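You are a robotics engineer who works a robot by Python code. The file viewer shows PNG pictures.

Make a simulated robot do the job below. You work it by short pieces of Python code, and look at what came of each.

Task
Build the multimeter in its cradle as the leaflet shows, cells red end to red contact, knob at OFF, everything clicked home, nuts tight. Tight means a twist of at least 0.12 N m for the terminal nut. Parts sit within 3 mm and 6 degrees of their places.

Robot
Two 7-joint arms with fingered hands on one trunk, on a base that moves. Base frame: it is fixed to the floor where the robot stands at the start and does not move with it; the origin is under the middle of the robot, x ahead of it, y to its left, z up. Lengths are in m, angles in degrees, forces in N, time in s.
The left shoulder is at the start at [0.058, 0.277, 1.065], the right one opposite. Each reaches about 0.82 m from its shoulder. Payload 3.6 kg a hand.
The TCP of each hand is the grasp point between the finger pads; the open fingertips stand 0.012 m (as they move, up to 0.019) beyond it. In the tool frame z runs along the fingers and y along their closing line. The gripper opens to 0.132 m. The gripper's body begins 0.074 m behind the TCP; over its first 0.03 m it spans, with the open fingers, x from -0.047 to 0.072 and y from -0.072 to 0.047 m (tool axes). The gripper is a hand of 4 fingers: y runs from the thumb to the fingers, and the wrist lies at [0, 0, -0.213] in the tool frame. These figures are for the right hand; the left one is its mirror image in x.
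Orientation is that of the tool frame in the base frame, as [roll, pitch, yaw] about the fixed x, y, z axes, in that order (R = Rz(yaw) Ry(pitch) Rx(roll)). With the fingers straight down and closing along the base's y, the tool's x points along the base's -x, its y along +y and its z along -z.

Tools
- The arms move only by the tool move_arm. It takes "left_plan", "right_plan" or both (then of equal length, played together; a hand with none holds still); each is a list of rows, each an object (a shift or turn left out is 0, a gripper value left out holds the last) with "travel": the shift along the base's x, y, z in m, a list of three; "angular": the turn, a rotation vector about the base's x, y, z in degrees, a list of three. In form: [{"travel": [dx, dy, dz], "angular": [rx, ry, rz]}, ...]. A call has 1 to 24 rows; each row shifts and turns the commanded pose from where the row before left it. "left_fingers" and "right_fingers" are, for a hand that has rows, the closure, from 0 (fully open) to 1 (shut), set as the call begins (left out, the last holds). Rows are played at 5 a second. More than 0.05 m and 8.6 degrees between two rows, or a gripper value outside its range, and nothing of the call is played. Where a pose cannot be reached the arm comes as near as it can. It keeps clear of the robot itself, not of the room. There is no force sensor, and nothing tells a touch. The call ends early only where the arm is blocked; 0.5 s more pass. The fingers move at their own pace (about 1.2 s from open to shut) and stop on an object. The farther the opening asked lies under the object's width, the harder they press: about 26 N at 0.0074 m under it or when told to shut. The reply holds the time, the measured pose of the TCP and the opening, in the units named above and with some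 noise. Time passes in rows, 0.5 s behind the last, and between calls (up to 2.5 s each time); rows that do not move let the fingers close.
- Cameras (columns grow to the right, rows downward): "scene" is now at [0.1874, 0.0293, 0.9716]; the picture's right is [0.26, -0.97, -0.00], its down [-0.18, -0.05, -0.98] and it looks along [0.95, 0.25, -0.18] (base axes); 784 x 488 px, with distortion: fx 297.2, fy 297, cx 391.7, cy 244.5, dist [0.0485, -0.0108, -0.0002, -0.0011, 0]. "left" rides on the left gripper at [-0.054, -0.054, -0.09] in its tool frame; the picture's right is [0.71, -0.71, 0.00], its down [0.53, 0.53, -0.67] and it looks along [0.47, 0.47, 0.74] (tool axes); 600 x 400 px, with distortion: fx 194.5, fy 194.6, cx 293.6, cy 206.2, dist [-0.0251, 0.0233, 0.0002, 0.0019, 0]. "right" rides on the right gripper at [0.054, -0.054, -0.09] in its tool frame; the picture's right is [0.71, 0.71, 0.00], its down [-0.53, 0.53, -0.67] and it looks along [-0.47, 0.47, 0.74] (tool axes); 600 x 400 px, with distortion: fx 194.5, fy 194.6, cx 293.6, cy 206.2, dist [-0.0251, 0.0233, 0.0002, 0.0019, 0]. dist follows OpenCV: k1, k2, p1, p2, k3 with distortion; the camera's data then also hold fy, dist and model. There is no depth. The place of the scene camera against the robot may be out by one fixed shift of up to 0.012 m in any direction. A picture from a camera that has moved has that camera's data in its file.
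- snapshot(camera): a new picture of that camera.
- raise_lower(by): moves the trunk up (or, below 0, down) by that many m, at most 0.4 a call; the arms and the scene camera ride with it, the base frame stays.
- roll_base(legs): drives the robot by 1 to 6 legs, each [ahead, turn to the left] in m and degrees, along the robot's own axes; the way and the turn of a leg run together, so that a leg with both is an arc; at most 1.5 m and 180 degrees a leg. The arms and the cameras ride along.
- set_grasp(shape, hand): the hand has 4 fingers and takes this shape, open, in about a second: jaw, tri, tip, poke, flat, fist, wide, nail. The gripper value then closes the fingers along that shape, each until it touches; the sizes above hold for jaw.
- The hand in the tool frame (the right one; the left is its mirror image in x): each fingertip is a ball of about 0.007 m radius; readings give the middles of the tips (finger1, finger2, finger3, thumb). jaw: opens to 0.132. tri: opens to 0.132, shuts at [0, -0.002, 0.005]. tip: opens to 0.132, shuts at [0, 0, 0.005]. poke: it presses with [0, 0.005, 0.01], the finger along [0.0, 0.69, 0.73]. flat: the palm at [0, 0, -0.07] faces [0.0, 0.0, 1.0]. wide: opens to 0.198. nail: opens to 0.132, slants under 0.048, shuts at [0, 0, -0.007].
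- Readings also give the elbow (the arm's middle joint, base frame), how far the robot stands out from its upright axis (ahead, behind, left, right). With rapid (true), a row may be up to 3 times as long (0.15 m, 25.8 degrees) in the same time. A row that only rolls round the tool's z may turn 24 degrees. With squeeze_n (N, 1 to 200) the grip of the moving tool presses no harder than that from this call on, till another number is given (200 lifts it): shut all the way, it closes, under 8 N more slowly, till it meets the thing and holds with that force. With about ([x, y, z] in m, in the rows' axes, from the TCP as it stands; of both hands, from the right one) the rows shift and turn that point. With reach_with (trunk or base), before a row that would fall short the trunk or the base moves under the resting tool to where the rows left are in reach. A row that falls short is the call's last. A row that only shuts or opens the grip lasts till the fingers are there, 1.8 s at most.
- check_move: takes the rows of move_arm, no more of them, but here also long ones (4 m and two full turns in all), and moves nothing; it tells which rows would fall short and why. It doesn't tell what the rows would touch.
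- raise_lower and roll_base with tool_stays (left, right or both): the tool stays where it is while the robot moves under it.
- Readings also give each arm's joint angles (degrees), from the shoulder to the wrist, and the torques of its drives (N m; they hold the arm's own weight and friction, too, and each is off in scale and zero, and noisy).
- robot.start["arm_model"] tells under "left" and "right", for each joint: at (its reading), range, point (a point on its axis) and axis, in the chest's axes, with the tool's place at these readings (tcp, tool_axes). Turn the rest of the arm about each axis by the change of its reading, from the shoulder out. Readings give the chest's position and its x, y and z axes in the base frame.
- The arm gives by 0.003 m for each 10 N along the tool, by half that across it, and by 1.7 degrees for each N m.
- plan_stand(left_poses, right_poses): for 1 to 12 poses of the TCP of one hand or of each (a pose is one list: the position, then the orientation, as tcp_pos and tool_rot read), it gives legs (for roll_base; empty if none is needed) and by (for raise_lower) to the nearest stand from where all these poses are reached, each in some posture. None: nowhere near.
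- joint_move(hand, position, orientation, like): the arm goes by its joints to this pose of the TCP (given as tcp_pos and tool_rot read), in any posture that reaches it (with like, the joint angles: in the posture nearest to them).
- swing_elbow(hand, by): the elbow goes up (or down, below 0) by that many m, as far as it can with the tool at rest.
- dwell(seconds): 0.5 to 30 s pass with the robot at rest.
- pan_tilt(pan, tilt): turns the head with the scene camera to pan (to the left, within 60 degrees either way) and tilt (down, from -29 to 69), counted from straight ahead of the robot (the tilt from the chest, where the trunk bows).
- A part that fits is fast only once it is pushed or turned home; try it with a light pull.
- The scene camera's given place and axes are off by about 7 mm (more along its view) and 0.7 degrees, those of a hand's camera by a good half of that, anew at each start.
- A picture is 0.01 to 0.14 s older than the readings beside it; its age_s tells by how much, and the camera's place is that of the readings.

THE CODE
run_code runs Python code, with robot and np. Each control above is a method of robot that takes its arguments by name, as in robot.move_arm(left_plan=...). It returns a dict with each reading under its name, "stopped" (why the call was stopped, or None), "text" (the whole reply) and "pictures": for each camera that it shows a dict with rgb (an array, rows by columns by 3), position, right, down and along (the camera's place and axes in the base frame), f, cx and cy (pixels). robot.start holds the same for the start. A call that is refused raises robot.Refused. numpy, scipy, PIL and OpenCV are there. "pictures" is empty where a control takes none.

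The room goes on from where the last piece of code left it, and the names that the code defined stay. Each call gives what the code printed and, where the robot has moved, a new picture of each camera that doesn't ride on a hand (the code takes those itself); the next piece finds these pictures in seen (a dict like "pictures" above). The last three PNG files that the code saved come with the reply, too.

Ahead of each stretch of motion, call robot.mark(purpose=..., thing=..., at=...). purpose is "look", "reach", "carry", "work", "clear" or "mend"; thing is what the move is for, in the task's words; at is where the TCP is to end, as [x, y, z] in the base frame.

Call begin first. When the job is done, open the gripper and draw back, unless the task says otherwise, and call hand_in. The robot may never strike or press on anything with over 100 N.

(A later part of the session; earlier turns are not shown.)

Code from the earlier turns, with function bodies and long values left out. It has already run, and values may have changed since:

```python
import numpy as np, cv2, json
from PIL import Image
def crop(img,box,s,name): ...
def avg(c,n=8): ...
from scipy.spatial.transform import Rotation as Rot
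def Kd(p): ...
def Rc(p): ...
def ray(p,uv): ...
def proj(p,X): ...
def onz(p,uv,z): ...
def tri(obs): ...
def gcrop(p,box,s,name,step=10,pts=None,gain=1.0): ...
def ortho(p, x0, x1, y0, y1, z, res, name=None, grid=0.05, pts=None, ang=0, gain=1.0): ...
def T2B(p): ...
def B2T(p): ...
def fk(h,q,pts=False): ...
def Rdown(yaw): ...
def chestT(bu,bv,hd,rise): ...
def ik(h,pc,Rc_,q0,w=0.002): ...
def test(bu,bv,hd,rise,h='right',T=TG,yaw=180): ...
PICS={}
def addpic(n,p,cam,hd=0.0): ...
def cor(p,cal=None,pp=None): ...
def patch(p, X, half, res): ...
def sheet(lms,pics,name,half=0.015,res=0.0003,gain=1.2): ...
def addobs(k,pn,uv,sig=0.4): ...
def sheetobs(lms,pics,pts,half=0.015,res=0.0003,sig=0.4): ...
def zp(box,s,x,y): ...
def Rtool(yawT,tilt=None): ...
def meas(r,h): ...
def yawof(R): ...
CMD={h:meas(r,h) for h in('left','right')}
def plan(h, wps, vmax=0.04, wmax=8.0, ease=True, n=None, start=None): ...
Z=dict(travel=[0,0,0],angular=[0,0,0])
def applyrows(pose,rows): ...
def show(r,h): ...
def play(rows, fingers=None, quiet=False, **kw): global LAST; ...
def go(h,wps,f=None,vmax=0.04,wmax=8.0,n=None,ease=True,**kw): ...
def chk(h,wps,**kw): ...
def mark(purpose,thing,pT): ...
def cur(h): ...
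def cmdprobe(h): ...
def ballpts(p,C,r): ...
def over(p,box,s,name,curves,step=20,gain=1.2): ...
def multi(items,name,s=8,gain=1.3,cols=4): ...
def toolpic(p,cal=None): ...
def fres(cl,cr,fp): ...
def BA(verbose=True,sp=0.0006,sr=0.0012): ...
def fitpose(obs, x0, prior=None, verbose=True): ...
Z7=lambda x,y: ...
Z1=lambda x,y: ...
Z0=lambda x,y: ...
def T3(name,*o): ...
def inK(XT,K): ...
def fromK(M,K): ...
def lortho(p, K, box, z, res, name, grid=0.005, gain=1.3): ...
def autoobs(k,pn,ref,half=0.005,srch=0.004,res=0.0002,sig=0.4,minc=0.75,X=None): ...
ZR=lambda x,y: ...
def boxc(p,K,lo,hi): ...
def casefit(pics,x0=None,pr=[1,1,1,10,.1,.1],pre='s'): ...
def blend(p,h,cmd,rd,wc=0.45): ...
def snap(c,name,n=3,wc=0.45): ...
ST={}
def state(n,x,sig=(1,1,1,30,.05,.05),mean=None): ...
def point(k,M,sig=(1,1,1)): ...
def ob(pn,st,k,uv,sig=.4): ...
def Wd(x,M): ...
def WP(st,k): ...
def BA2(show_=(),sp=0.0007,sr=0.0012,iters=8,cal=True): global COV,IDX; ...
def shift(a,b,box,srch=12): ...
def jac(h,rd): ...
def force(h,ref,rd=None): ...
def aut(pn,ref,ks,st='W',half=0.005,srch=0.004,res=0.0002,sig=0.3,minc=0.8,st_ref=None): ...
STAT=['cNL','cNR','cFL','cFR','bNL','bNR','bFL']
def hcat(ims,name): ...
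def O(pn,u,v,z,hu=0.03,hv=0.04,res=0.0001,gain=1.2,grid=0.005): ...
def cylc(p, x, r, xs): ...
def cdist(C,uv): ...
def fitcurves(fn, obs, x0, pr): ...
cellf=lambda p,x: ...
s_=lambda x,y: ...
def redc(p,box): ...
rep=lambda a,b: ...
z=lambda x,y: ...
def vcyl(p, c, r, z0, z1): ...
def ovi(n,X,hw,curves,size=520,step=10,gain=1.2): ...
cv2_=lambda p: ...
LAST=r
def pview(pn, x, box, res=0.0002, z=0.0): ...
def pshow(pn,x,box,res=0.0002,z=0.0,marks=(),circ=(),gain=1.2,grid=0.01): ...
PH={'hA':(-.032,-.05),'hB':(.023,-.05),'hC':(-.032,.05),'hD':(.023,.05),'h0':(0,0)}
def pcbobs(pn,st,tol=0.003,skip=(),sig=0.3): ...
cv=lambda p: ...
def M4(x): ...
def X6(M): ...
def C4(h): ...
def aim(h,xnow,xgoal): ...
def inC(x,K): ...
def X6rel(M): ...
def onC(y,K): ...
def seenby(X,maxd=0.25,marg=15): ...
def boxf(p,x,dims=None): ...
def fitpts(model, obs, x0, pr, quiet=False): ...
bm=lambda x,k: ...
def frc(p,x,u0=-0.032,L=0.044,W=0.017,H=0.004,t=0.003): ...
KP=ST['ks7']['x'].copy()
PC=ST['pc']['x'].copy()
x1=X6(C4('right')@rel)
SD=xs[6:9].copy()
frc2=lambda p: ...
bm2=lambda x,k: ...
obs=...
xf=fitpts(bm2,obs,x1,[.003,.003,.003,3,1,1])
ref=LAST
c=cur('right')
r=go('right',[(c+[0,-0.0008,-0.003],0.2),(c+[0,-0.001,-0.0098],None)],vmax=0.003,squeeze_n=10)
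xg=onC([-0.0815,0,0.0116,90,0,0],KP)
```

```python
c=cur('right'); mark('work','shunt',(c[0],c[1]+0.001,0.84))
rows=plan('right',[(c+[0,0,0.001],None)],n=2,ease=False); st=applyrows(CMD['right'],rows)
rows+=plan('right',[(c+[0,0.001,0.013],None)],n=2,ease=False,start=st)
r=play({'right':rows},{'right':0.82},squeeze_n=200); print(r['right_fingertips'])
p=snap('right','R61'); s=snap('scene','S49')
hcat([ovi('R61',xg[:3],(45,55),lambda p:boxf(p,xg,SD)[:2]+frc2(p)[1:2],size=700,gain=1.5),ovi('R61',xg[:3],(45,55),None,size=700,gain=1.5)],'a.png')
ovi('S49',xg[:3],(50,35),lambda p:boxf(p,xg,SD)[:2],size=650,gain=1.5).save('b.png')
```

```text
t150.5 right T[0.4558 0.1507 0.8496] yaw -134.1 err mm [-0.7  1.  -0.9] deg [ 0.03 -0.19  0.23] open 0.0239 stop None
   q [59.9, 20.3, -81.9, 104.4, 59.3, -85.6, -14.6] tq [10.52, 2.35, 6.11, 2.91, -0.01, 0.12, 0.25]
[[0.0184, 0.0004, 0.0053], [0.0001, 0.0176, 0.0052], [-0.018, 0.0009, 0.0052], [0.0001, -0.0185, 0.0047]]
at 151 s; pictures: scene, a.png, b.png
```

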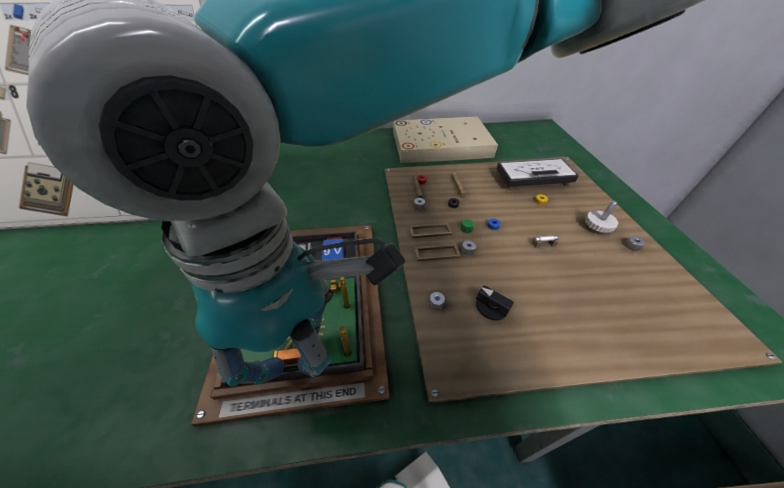

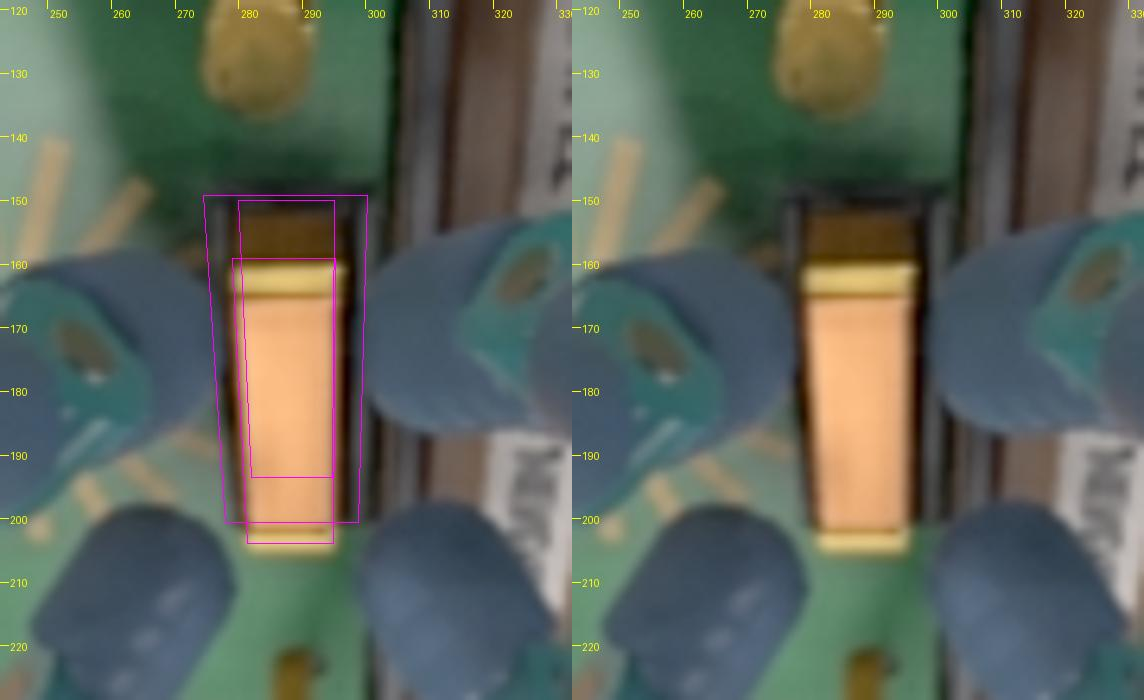

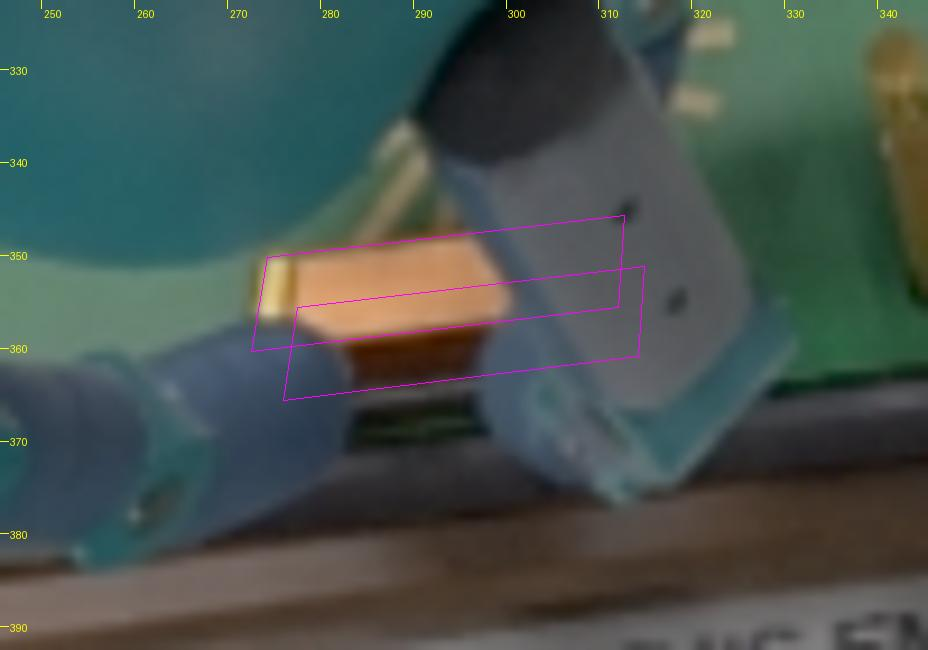

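```python
ref=LAST; c=cur('right')
rows=[Z]+plan('right',[(c+[0.0003,-0.001,-0.0115],None)],n=4,ease=False)
r=play({'right':rows},{'right':1.0},squeeze_n=200); force('right',ref); print(r['right_fingertips'])
p=snap('right','R62',wc=0); s=snap('scene','S50')
hcat([ovi('R62',xg[:3],(45,55),lambda p:boxf(p,xg,SD)[:2]+frc2(p)[1:2],size=700,gain=1.5),ovi('R62',xg[:3],(45,55),None,size=700,gain=1.5)],'a.png')
ovi('S50',xg[:3],(50,35),lambda p:boxf(p,xg,SD)[:2],size=650,gain=1.5).save('b.png')
# fuse model
fusef=lambda p,x:cylc(p,x,0.0032,[-.016,-.010,.010,.016])
xu=np.array([0.596,-0.176,0.818,90,0,0])
hcat([ovi(n,xu[:3],hw,lambda p:fusef(p,xu),size=380,step=10) for n,hw in [('S45',18),('R35',30),('R36',35),('R45',25)]],'c.png')
```

```text
t152.6 right T[0.4554 0.1506 0.8473] yaw -133.8 err mm [-1.4  1.9  8.3] deg [ 0.24 -0.26  0.53] open 0.0002 stop None
   q [59.6, 20.1, -82.1, 104.0, 59.0, -85.1, -15.0] tq [5.89, 2.91, 1.39, -0.77, -0.62, 0.44, 0.24]
   force by hand N [  1.4   3.3 -21.1] Nm [-0.07 -0.06  0.01]
[[0.0057, 0.0008, 0.0061], [-0.0004, 0.0055, 0.006], [-0.0065, 0.0, 0.0048], [-0.0005, -0.0039, 0.0056]]
at 153 s; pictures: scene, a.png, b.png, c.png
```

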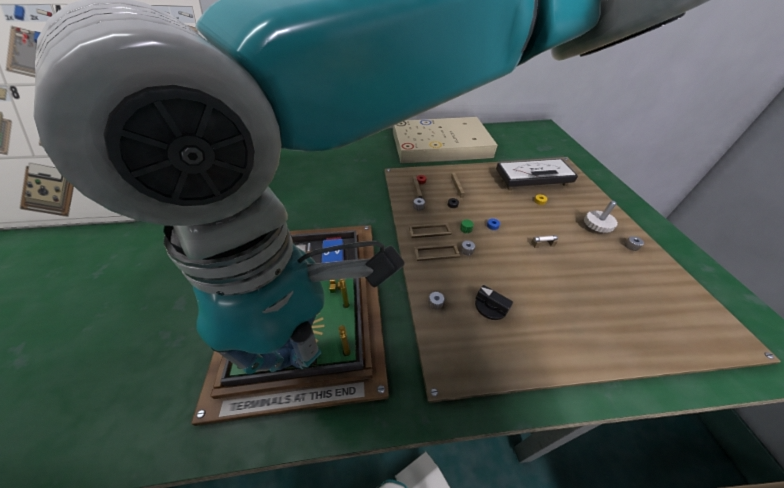

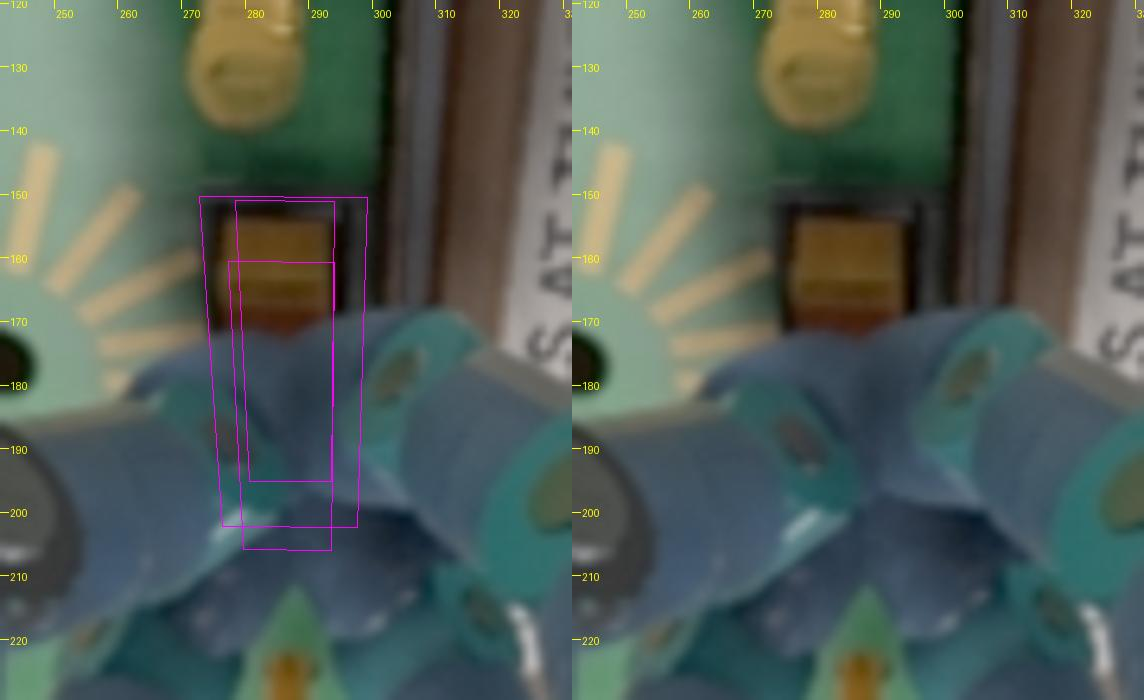

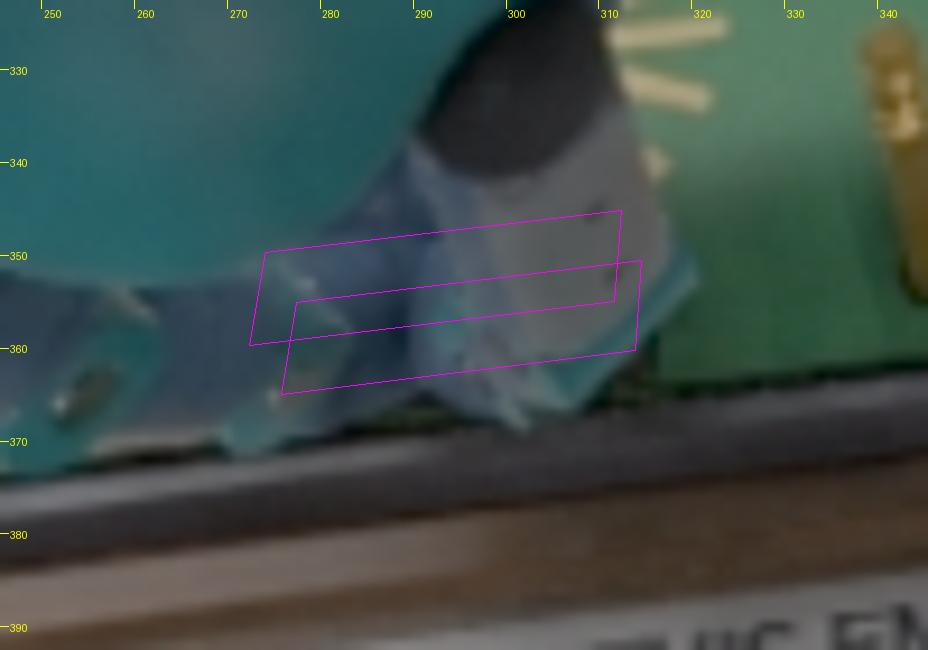

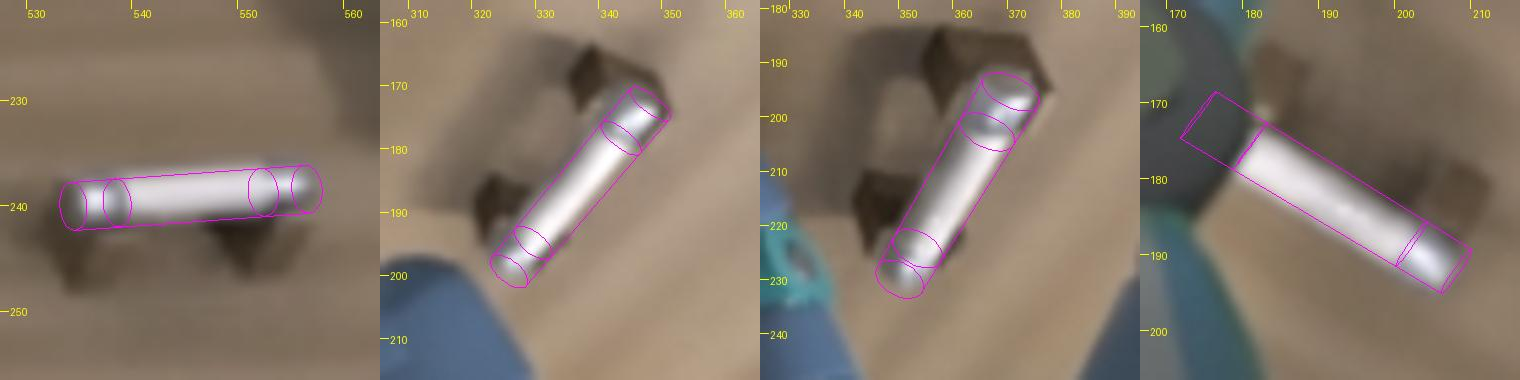

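```python
mark('reach','fuse',(0.596,-0.176,0.8245))
c=cur('right')
wps=[(c+[0,0.001,0.03],None),(c+[0.003,-0.002,0.056],None),((0.50,0.05,0.90),15),((0.596,-0.176,0.872),Rtool(270))]
chk('right',wps)
r=go('right',wps,vmax=0.04)
r=robot.set_grasp(shape='tip',hand='right'); LAST=r; show(r,'right'); print(r['right_fingertips'])
p=snap('right','R63'); s=snap('scene','S51')
Image.fromarray(p['rgb']).resize((1200,800),Image.BICUBIC).save('a.png')
gcrop(s,(195,220,385,400),5,'b.png',10,gain=1.3)
ovi('R63',xu[:3],35,lambda p:fusef(p,xu),size=500).save('c.png')
```

```text
every row is in reach
right fingertips at the last pose, as now bent (base frame): [[0.617, -0.083, 0.865], [0.611, -0.077, 0.865], [0.615, -0.071, 0.867], [0.62, -0.076, 0.865]]
t155.6 right T[ 0.5967 -0.1751  0.8724] yaw -90.0 err mm [0.7 0.9 0.4] deg [ 0.3 -0.1 -0. ] open 0.0002 stop None
   q [51.1, 85.3, -86.8, 126.7, 66.3, -57.4, -95.0] tq [6.11, 7.84, 5.29, 2.22, -0.18, 0.13, 0.3]
t156.5 right T[ 0.5964 -0.1748  0.8725] yaw -90.0 err mm [0.4 1.2 0.5] deg [ 0.2 -0.1 -0. ] open 0.1247 stop None
   q [51.2, 85.3, -86.8, 126.8, 66.3, -57.5, -94.8] tq [6.51, 7.74, 5.27, 1.87, -0.1, 0.2, 0.24]
[[0.088, 0.0005, -0.0032], [0.0007, 0.0672, 0.0086], [-0.0856, 0.0001, -0.0006], [0.0008, -0.0679, 0.0069]]
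at 157 s; pictures: scene, a.png, b.png, c.png
```

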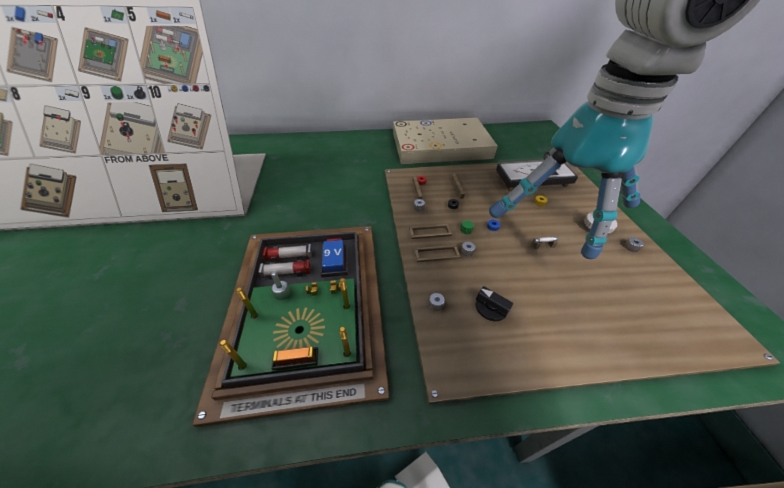

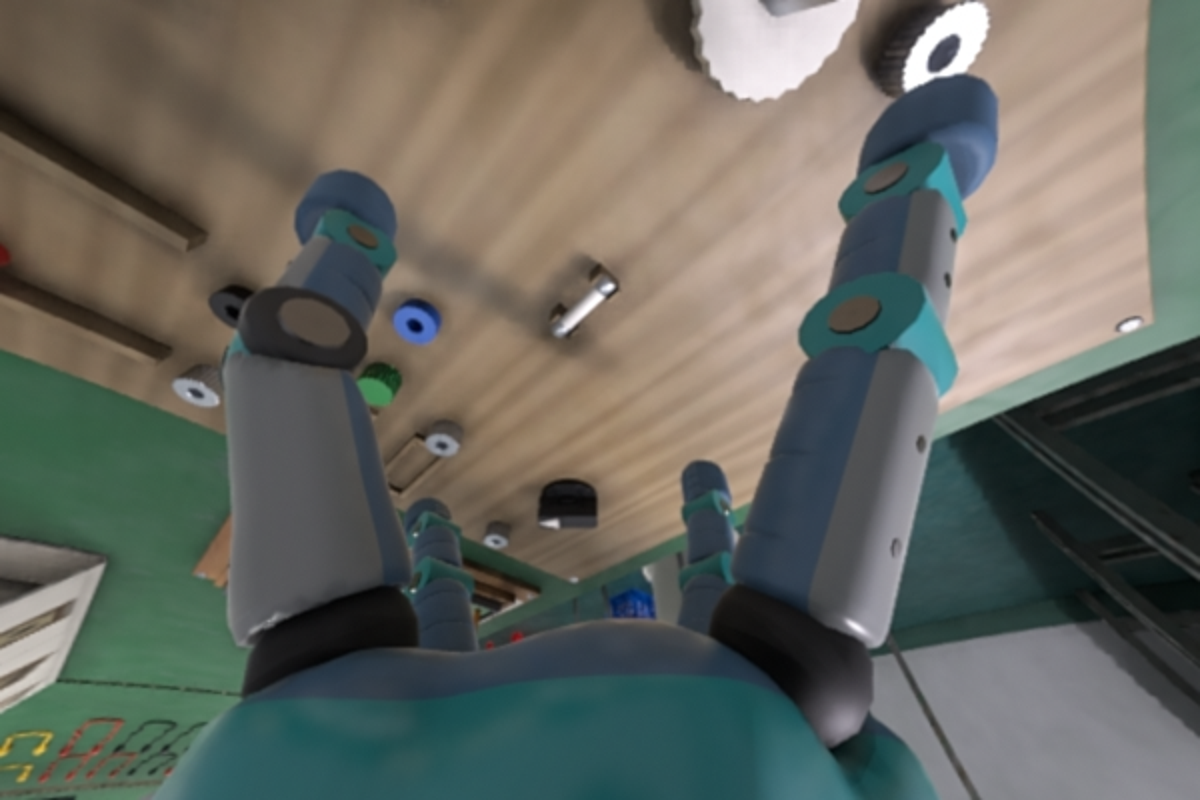

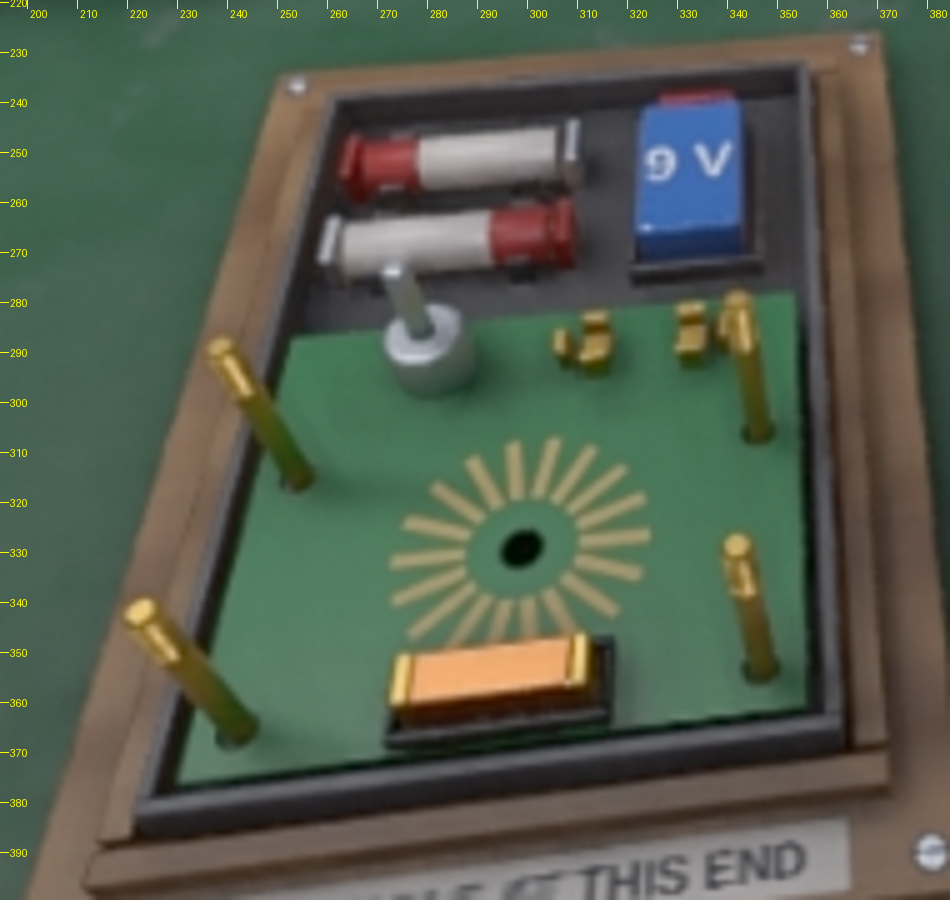

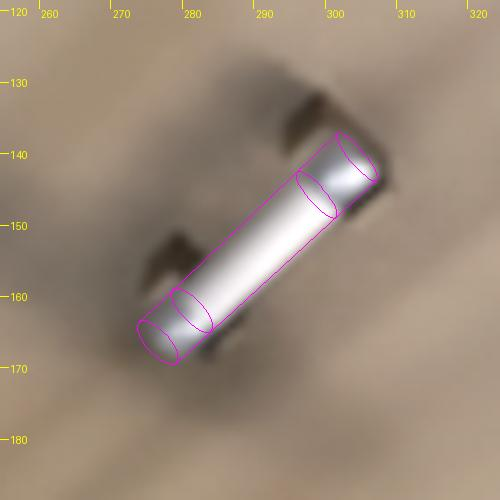

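```python
ref=LAST
r=go('right',[((0.5957,-0.1765,0.855),None),((0.5957,-0.1767,0.8232),None)],f=0.86,vmax=0.007); force('right',ref); print(r['right_fingertips'])
p=snap('right','R64'); a=ovi('R64',xu[:3],40,lambda p:fusef(p,xu),size=600)
a.save('a.png'); s=snap('scene','S52'); ovi('S52',xu[:3],(40,30),lambda p:fusef(p,xu),size=600).save('b.png')
```

```text
t158.9 right T[ 0.5962 -0.1754  0.8223] yaw -90.1 err mm [ 0.5  1.3 -0.9] deg [ 0.2 -0.1 -0.1] open 0.0222 stop None
   q [46.5, 79.4, -88.5, 120.4, 60.4, -54.0, -93.4] tq [6.5, 8.32, 5.21, 2.13, -0.27, 0.15, 0.3]
   force by hand N [-0.  -0.5  0.6] Nm [ 0.02 -0.13 -0.04]
[[0.0953, 0.0003, -0.0096], [0.0, 0.0062, 0.0012], [-0.0922, -0.0005, -0.006], [0.001, -0.0149, 0.0021]]
at 159 s; pictures: scene, a.png, b.png
```

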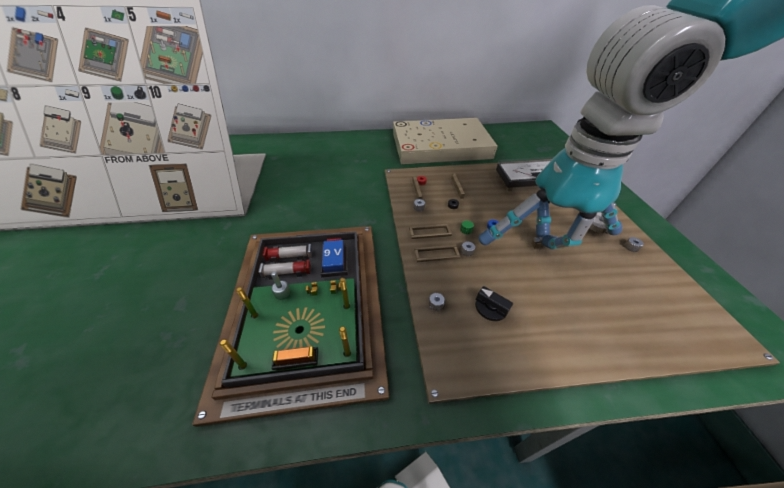

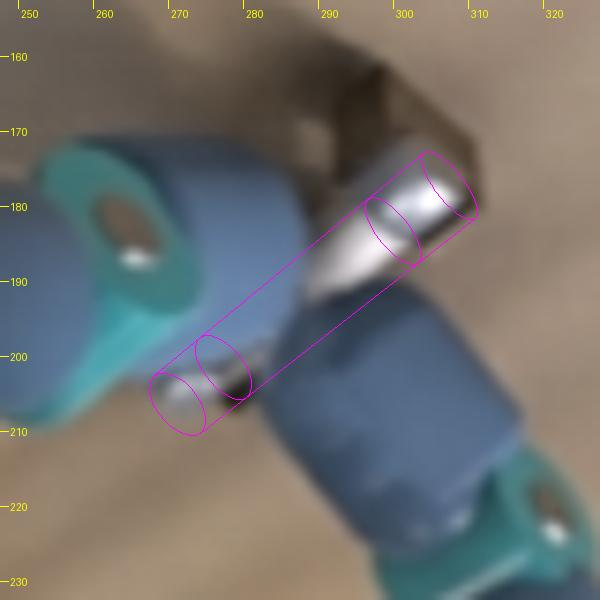

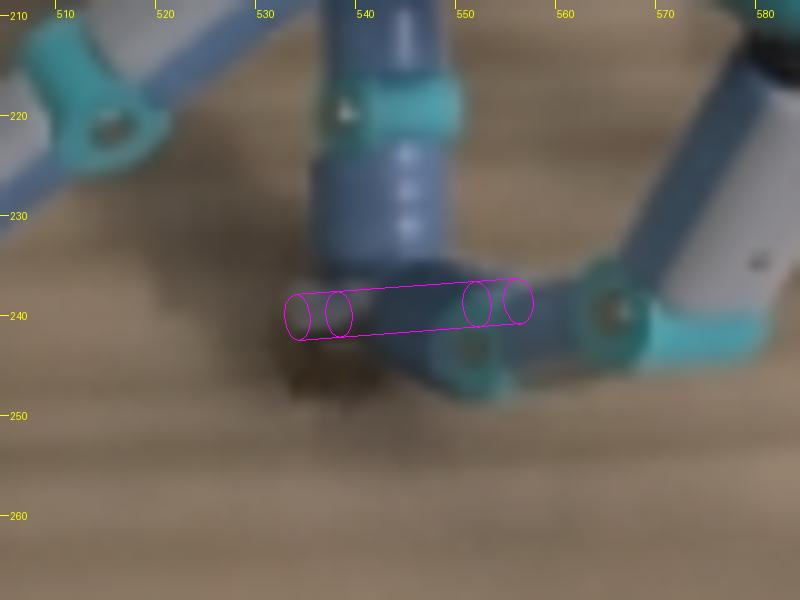

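```python
def blk(p,d=0.0105,t=0.004,L=0.016,H=0.011):
    C=[]
    for s_ in(-1,1): C+=boxf(p,np.array([0.596,-0.176+s_*d,0.8063,0,0,0]),(L,t,H))
    return C
hcat([ovi(n,xu[:3]-[0,0,.004],hw,lambda p:blk(p),size=480,step=10,gain=1.8) for n,hw in [('S45',17),('R36',32),('R63',26)]],'a.png')
hcat([ovi(n,xu[:3]-[0,0,.004],hw,None,size=480,step=10,gain=1.8) for n,hw in [('S45',17),('R36',32),('R63',26)]],'b.png')
gcrop(PICS['R64'],(60,0,600,330),2.4,'c.png',20,gain=1.3)
```

```text
at 159 s; pictures: a.png, b.png, c.png
```

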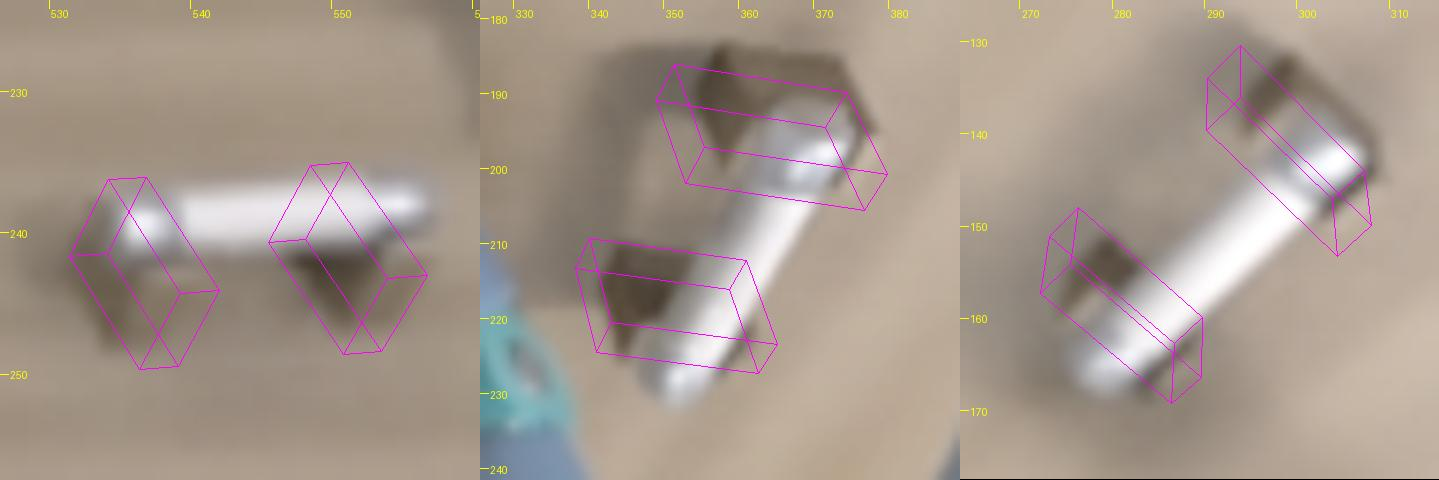

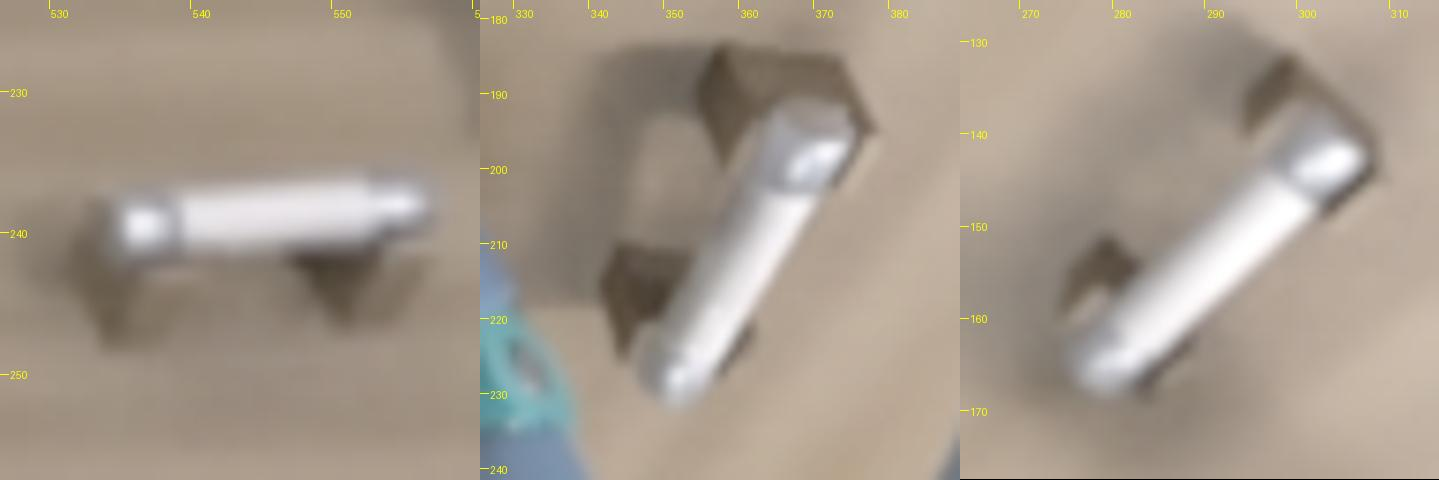

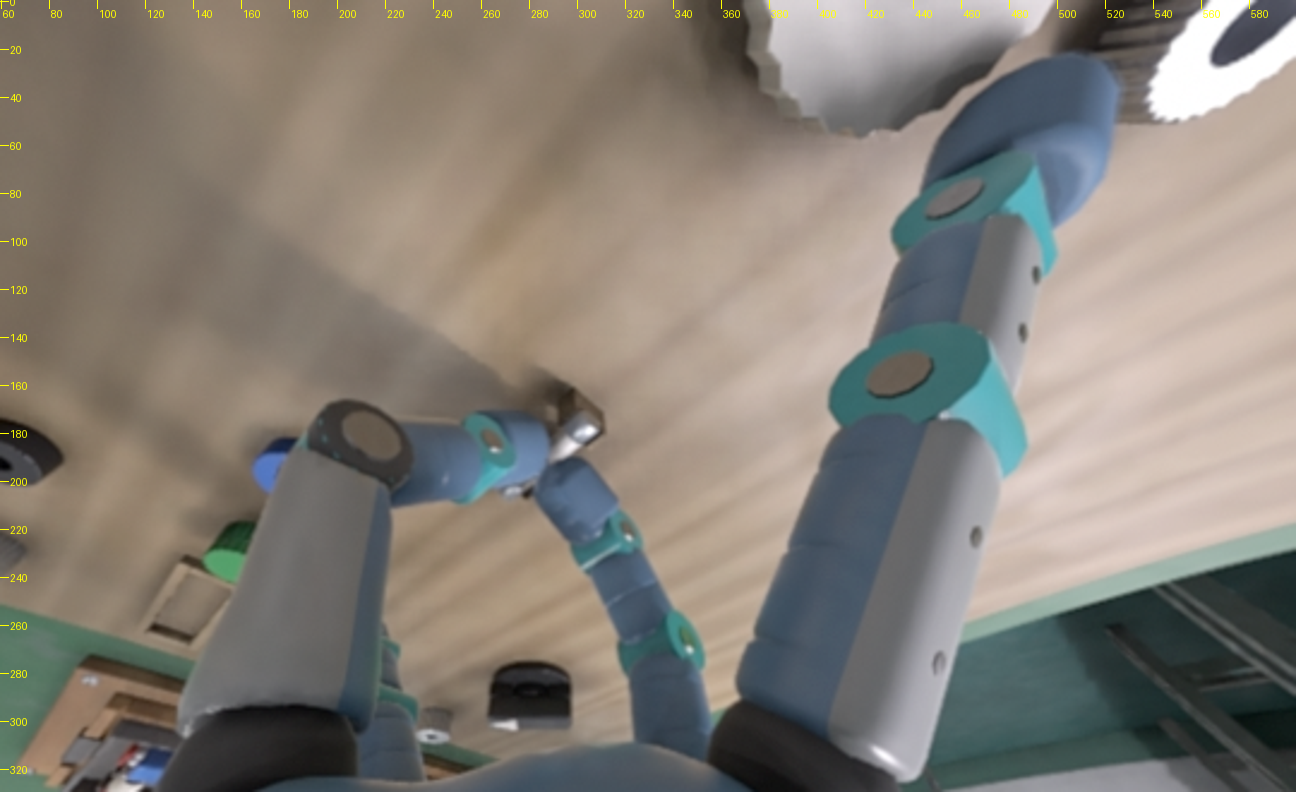

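```python
r=robot.snapshot(camera='right'); print({k:r[k] for k in r if k in('t','right_fingertips','right_opening','right_tcp_pos')})
def tipsT(r,h='right'):
    R=Rot.from_euler('xyz',r[h+'_tool_rot'],degrees=True).as_matrix(); return np.array([B2T(np.array(r[h+'_tcp_pos'])+R@t) for t in r[h+'_fingertips']])
p=snap('right','R65'); tp=tipsT(LAST); print(tp)
def sph(p,X,r_):
    X=T2B(X); d=X-p['position']; d/=np.linalg.norm(d); a=np.cross(d,[0,0,1]); a/=np.linalg.norm(a); b=np.cross(d,a); t=np.linspace(0,2*np.pi,33)
    return proj(p,X+r_*(np.outer(np.cos(t),a)+np.outer(np.sin(t),b)))
hcat([ovi('R65',xu[:3],45,lambda p:fusef(p,xu)+[sph(p,X,.007) for X in tp],size=650),ovi('R65',xu[:3],45,None,size=650)],'a.png')
```

```text
{}
[[ 0.5957 -0.2707  0.8316]
 [ 0.59   -0.1753  0.8211]
 [ 0.5968 -0.0832  0.8286]
 [ 0.6111 -0.1764  0.8202]]
at 159 s; pictures: a.png
```

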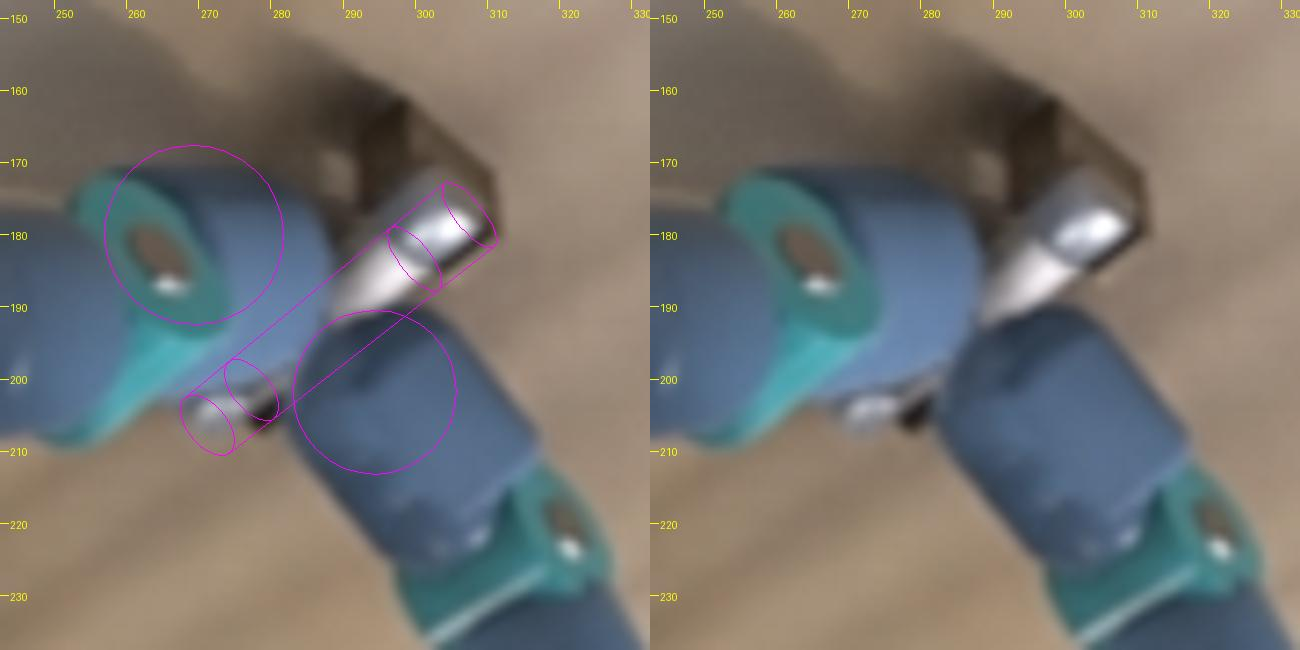

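```python
mark('mend','fuse',(0.5957,-0.1772,0.823))
r=go('right',[((0.5957,-0.1772,0.823),None)],f=0.82,n=2,ease=False,squeeze_n=7); print(r['right_fingertips']); tp=tipsT(r); print(tp)
p=snap('right','R66')
hcat([ovi('R66',xu[:3],45,lambda p:fusef(p,xu)+[sph(p,X,.007) for X in tp],size=650),ovi('R66',xu[:3],45,None,size=650)],'a.png')
```

```text
t160.3 right T[ 0.596  -0.1763  0.8226] yaw -90.0 err mm [ 0.3  0.9 -0.4] deg [ 0.3 -0.1 -0. ] open 0.024 stop None
   q [46.4, 79.6, -88.5, 120.3, 60.4, -53.8, -93.7] tq [6.18, 8.53, 4.65, 2.14, -0.04, 0.28, 0.25]
[[0.0948, -0.0004, -0.008], [0.0, 0.0185, 0.0044], [-0.0955, 0.0001, -0.0084], [0.0, -0.0173, 0.0047]]
[[ 0.5964 -0.2712  0.8301]
 [ 0.5775 -0.1763  0.8182]
 [ 0.5959 -0.0809  0.8315]
 [ 0.6133 -0.1763  0.8179]]
at 160 s; pictures: scene, a.png
```

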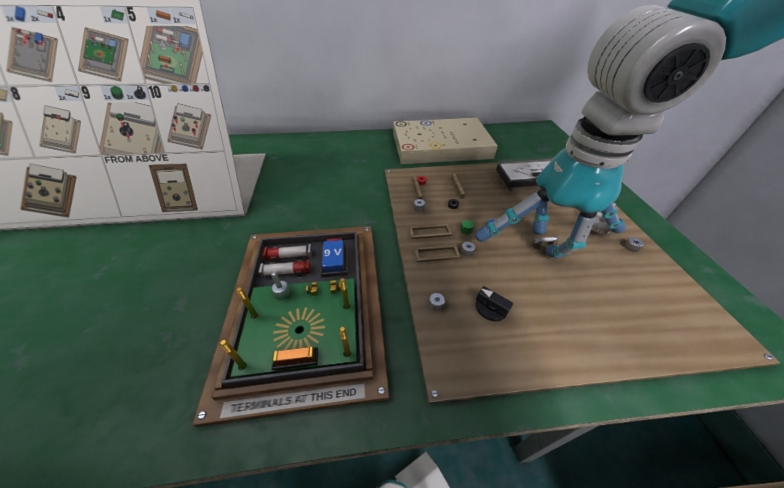

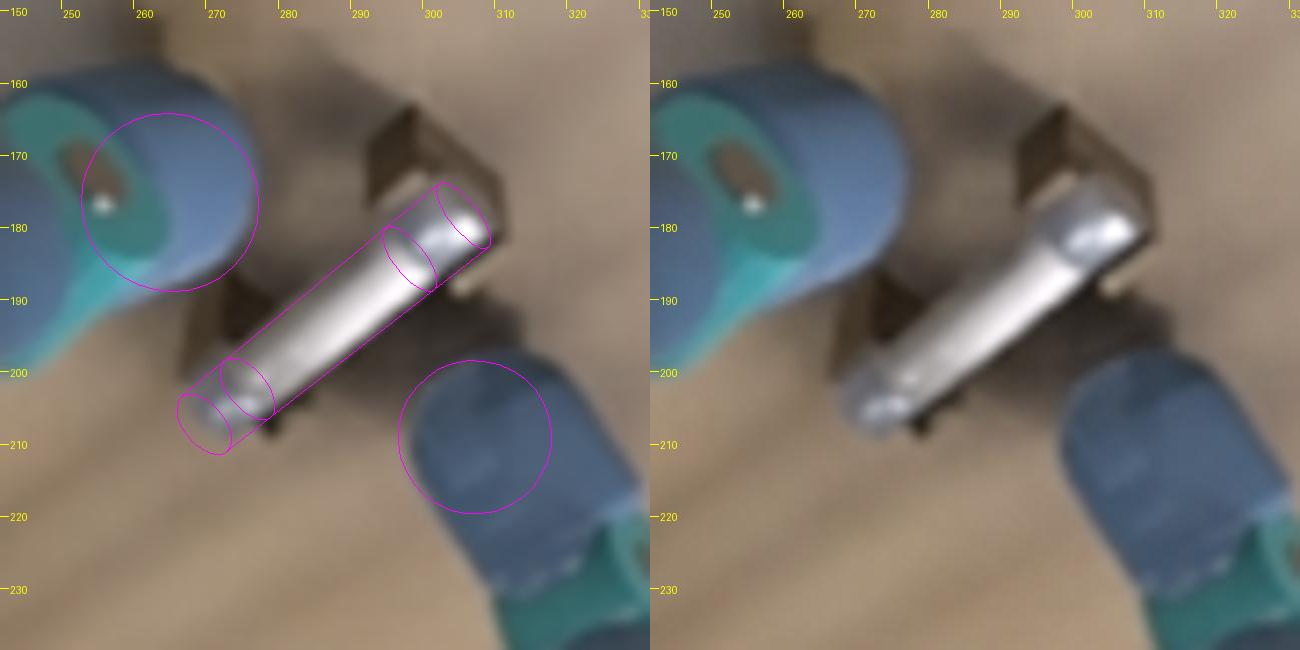

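```python
mark('reach','fuse',(0.596,-0.1772,0.8225))
r=go('right',[((0.596,-0.1772,0.8225),None)],f=1.0,n=1,ease=False,squeeze_n=7,quiet=True)
r=play({'right':[Z]},{'right':1.0},squeeze_n=7) if r['right_opening']>0.009 else r
print(r['t'],r['right_opening'],r['right_fingertips']); tp=tipsT(r); print(tp)
p=snap('right','R67')
hcat([ovi('R67',xu[:3],45,lambda p:fusef(p,xu)+[sph(p,X,.007) for X in tp],size=650),ovi('R67',xu[:3],45,None,size=650)],'a.png')
```

```text
162.0 0.0021 [[0.0871, -0.0001, -0.0022], [-0.0002, 0.0068, 0.0046], [-0.0888, -0.0002, -0.0049], [0.0, -0.0079, 0.0048]]
[[ 0.5964 -0.2634  0.8243]
 [ 0.5896 -0.1761  0.8178]
 [ 0.5965 -0.0875  0.8276]
 [ 0.6043 -0.1763  0.8176]]
at 162 s; pictures: scene, a.png
```

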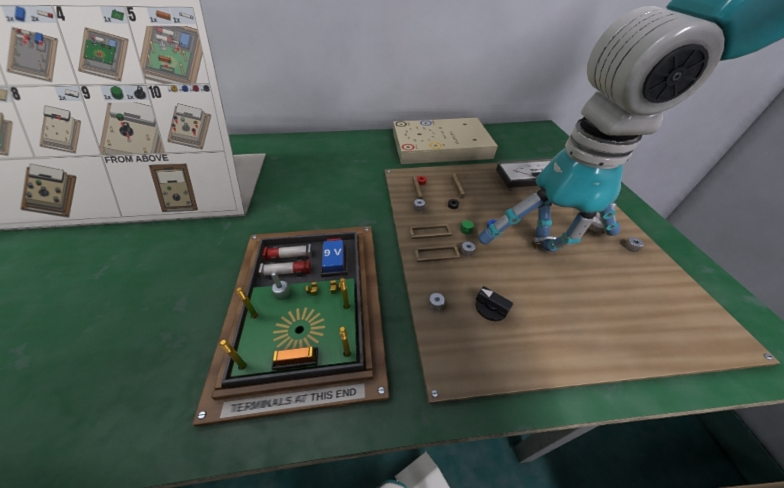

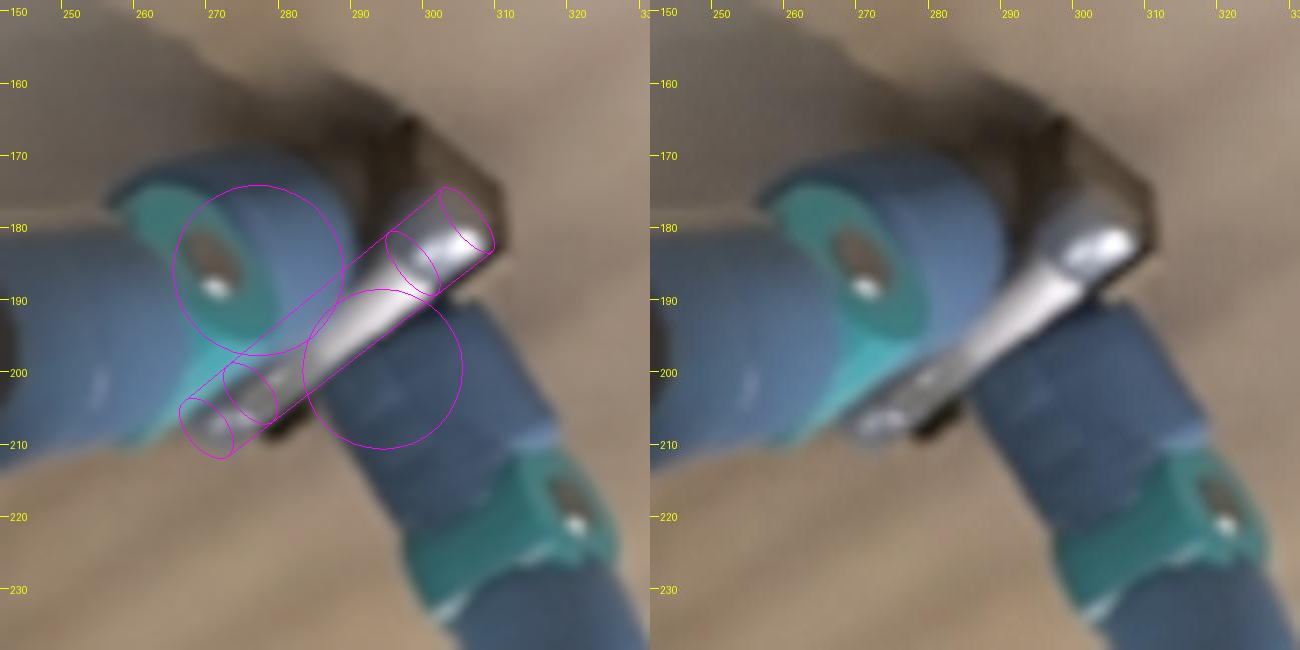

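```python
mark('carry','fuse',(0.538,0.128,0.833))
r=go('right',[((0.596,-0.1772,0.852),None)],vmax=0.008,squeeze_n=7); print(r['right_fingertips']); tp=tipsT(r)
p=snap('right','R68'); s=snap('scene','S53')
x1=xu+[0.0005,-0.0005,0.0295,0,0,0]
hcat([ovi('R68',x1[:3],40,lambda p:fusef(p,x1),size=550),ovi('R68',x1[:3],40,None,size=550),ovi('S53',x1[:3],22,lambda p:fusef(p,x1),size=550)],'a.png')
def clipc(p,x,u0=0.049,v0=-0.024,d=0.011,H=0.009,Wo=0.013,Wi=0.008,t=0.006):
    C=[]
    for s_ in(-1,1):
        C+=boxf(p,onC([u0,v0+s_*d,0,0,0,0],x),(Wo,t,H))+boxf(p,onC([u0,v0+s_*0.0182,0,0,0,0],x),(0.007,0.002,0.007))[1:2]
    return C
ims=[]
for n,st,hw in [('R48','pt2',(45,40)),('R59','pc',(40,36))]:
    x=ST[st]['x']; X=B2T(Wd(x,[0.049,-0.024,0.004]))
    ims.append([ovi(n,X,hw,lambda p:clipc(p,x),size=520,gain=1.5),ovi(n,X,hw,None,size=520,gain=1.5)])
hcat(ims[0],'b.png'); hcat(ims[1],'c.png')
```

```text
t163.6 right T[ 0.5964 -0.1758  0.8523] yaw -90.0 err mm [0.4 1.4 0.3] deg [ 0.2 -0.1 -0. ] open 0.0019 stop None
   q [48.8, 82.9, -87.2, 124.4, 63.4, -56.2, -94.1] tq [6.48, 8.36, 5.4, 2.26, -0.16, 0.21, 0.3]
[[0.0753, -0.0002, 0.0042], [-0.0002, 0.0068, 0.0046], [-0.0757, -0.0006, 0.0035], [0.0, -0.0079, 0.0048]]
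at 164 s; pictures: scene, a.png, b.png, c.png
```

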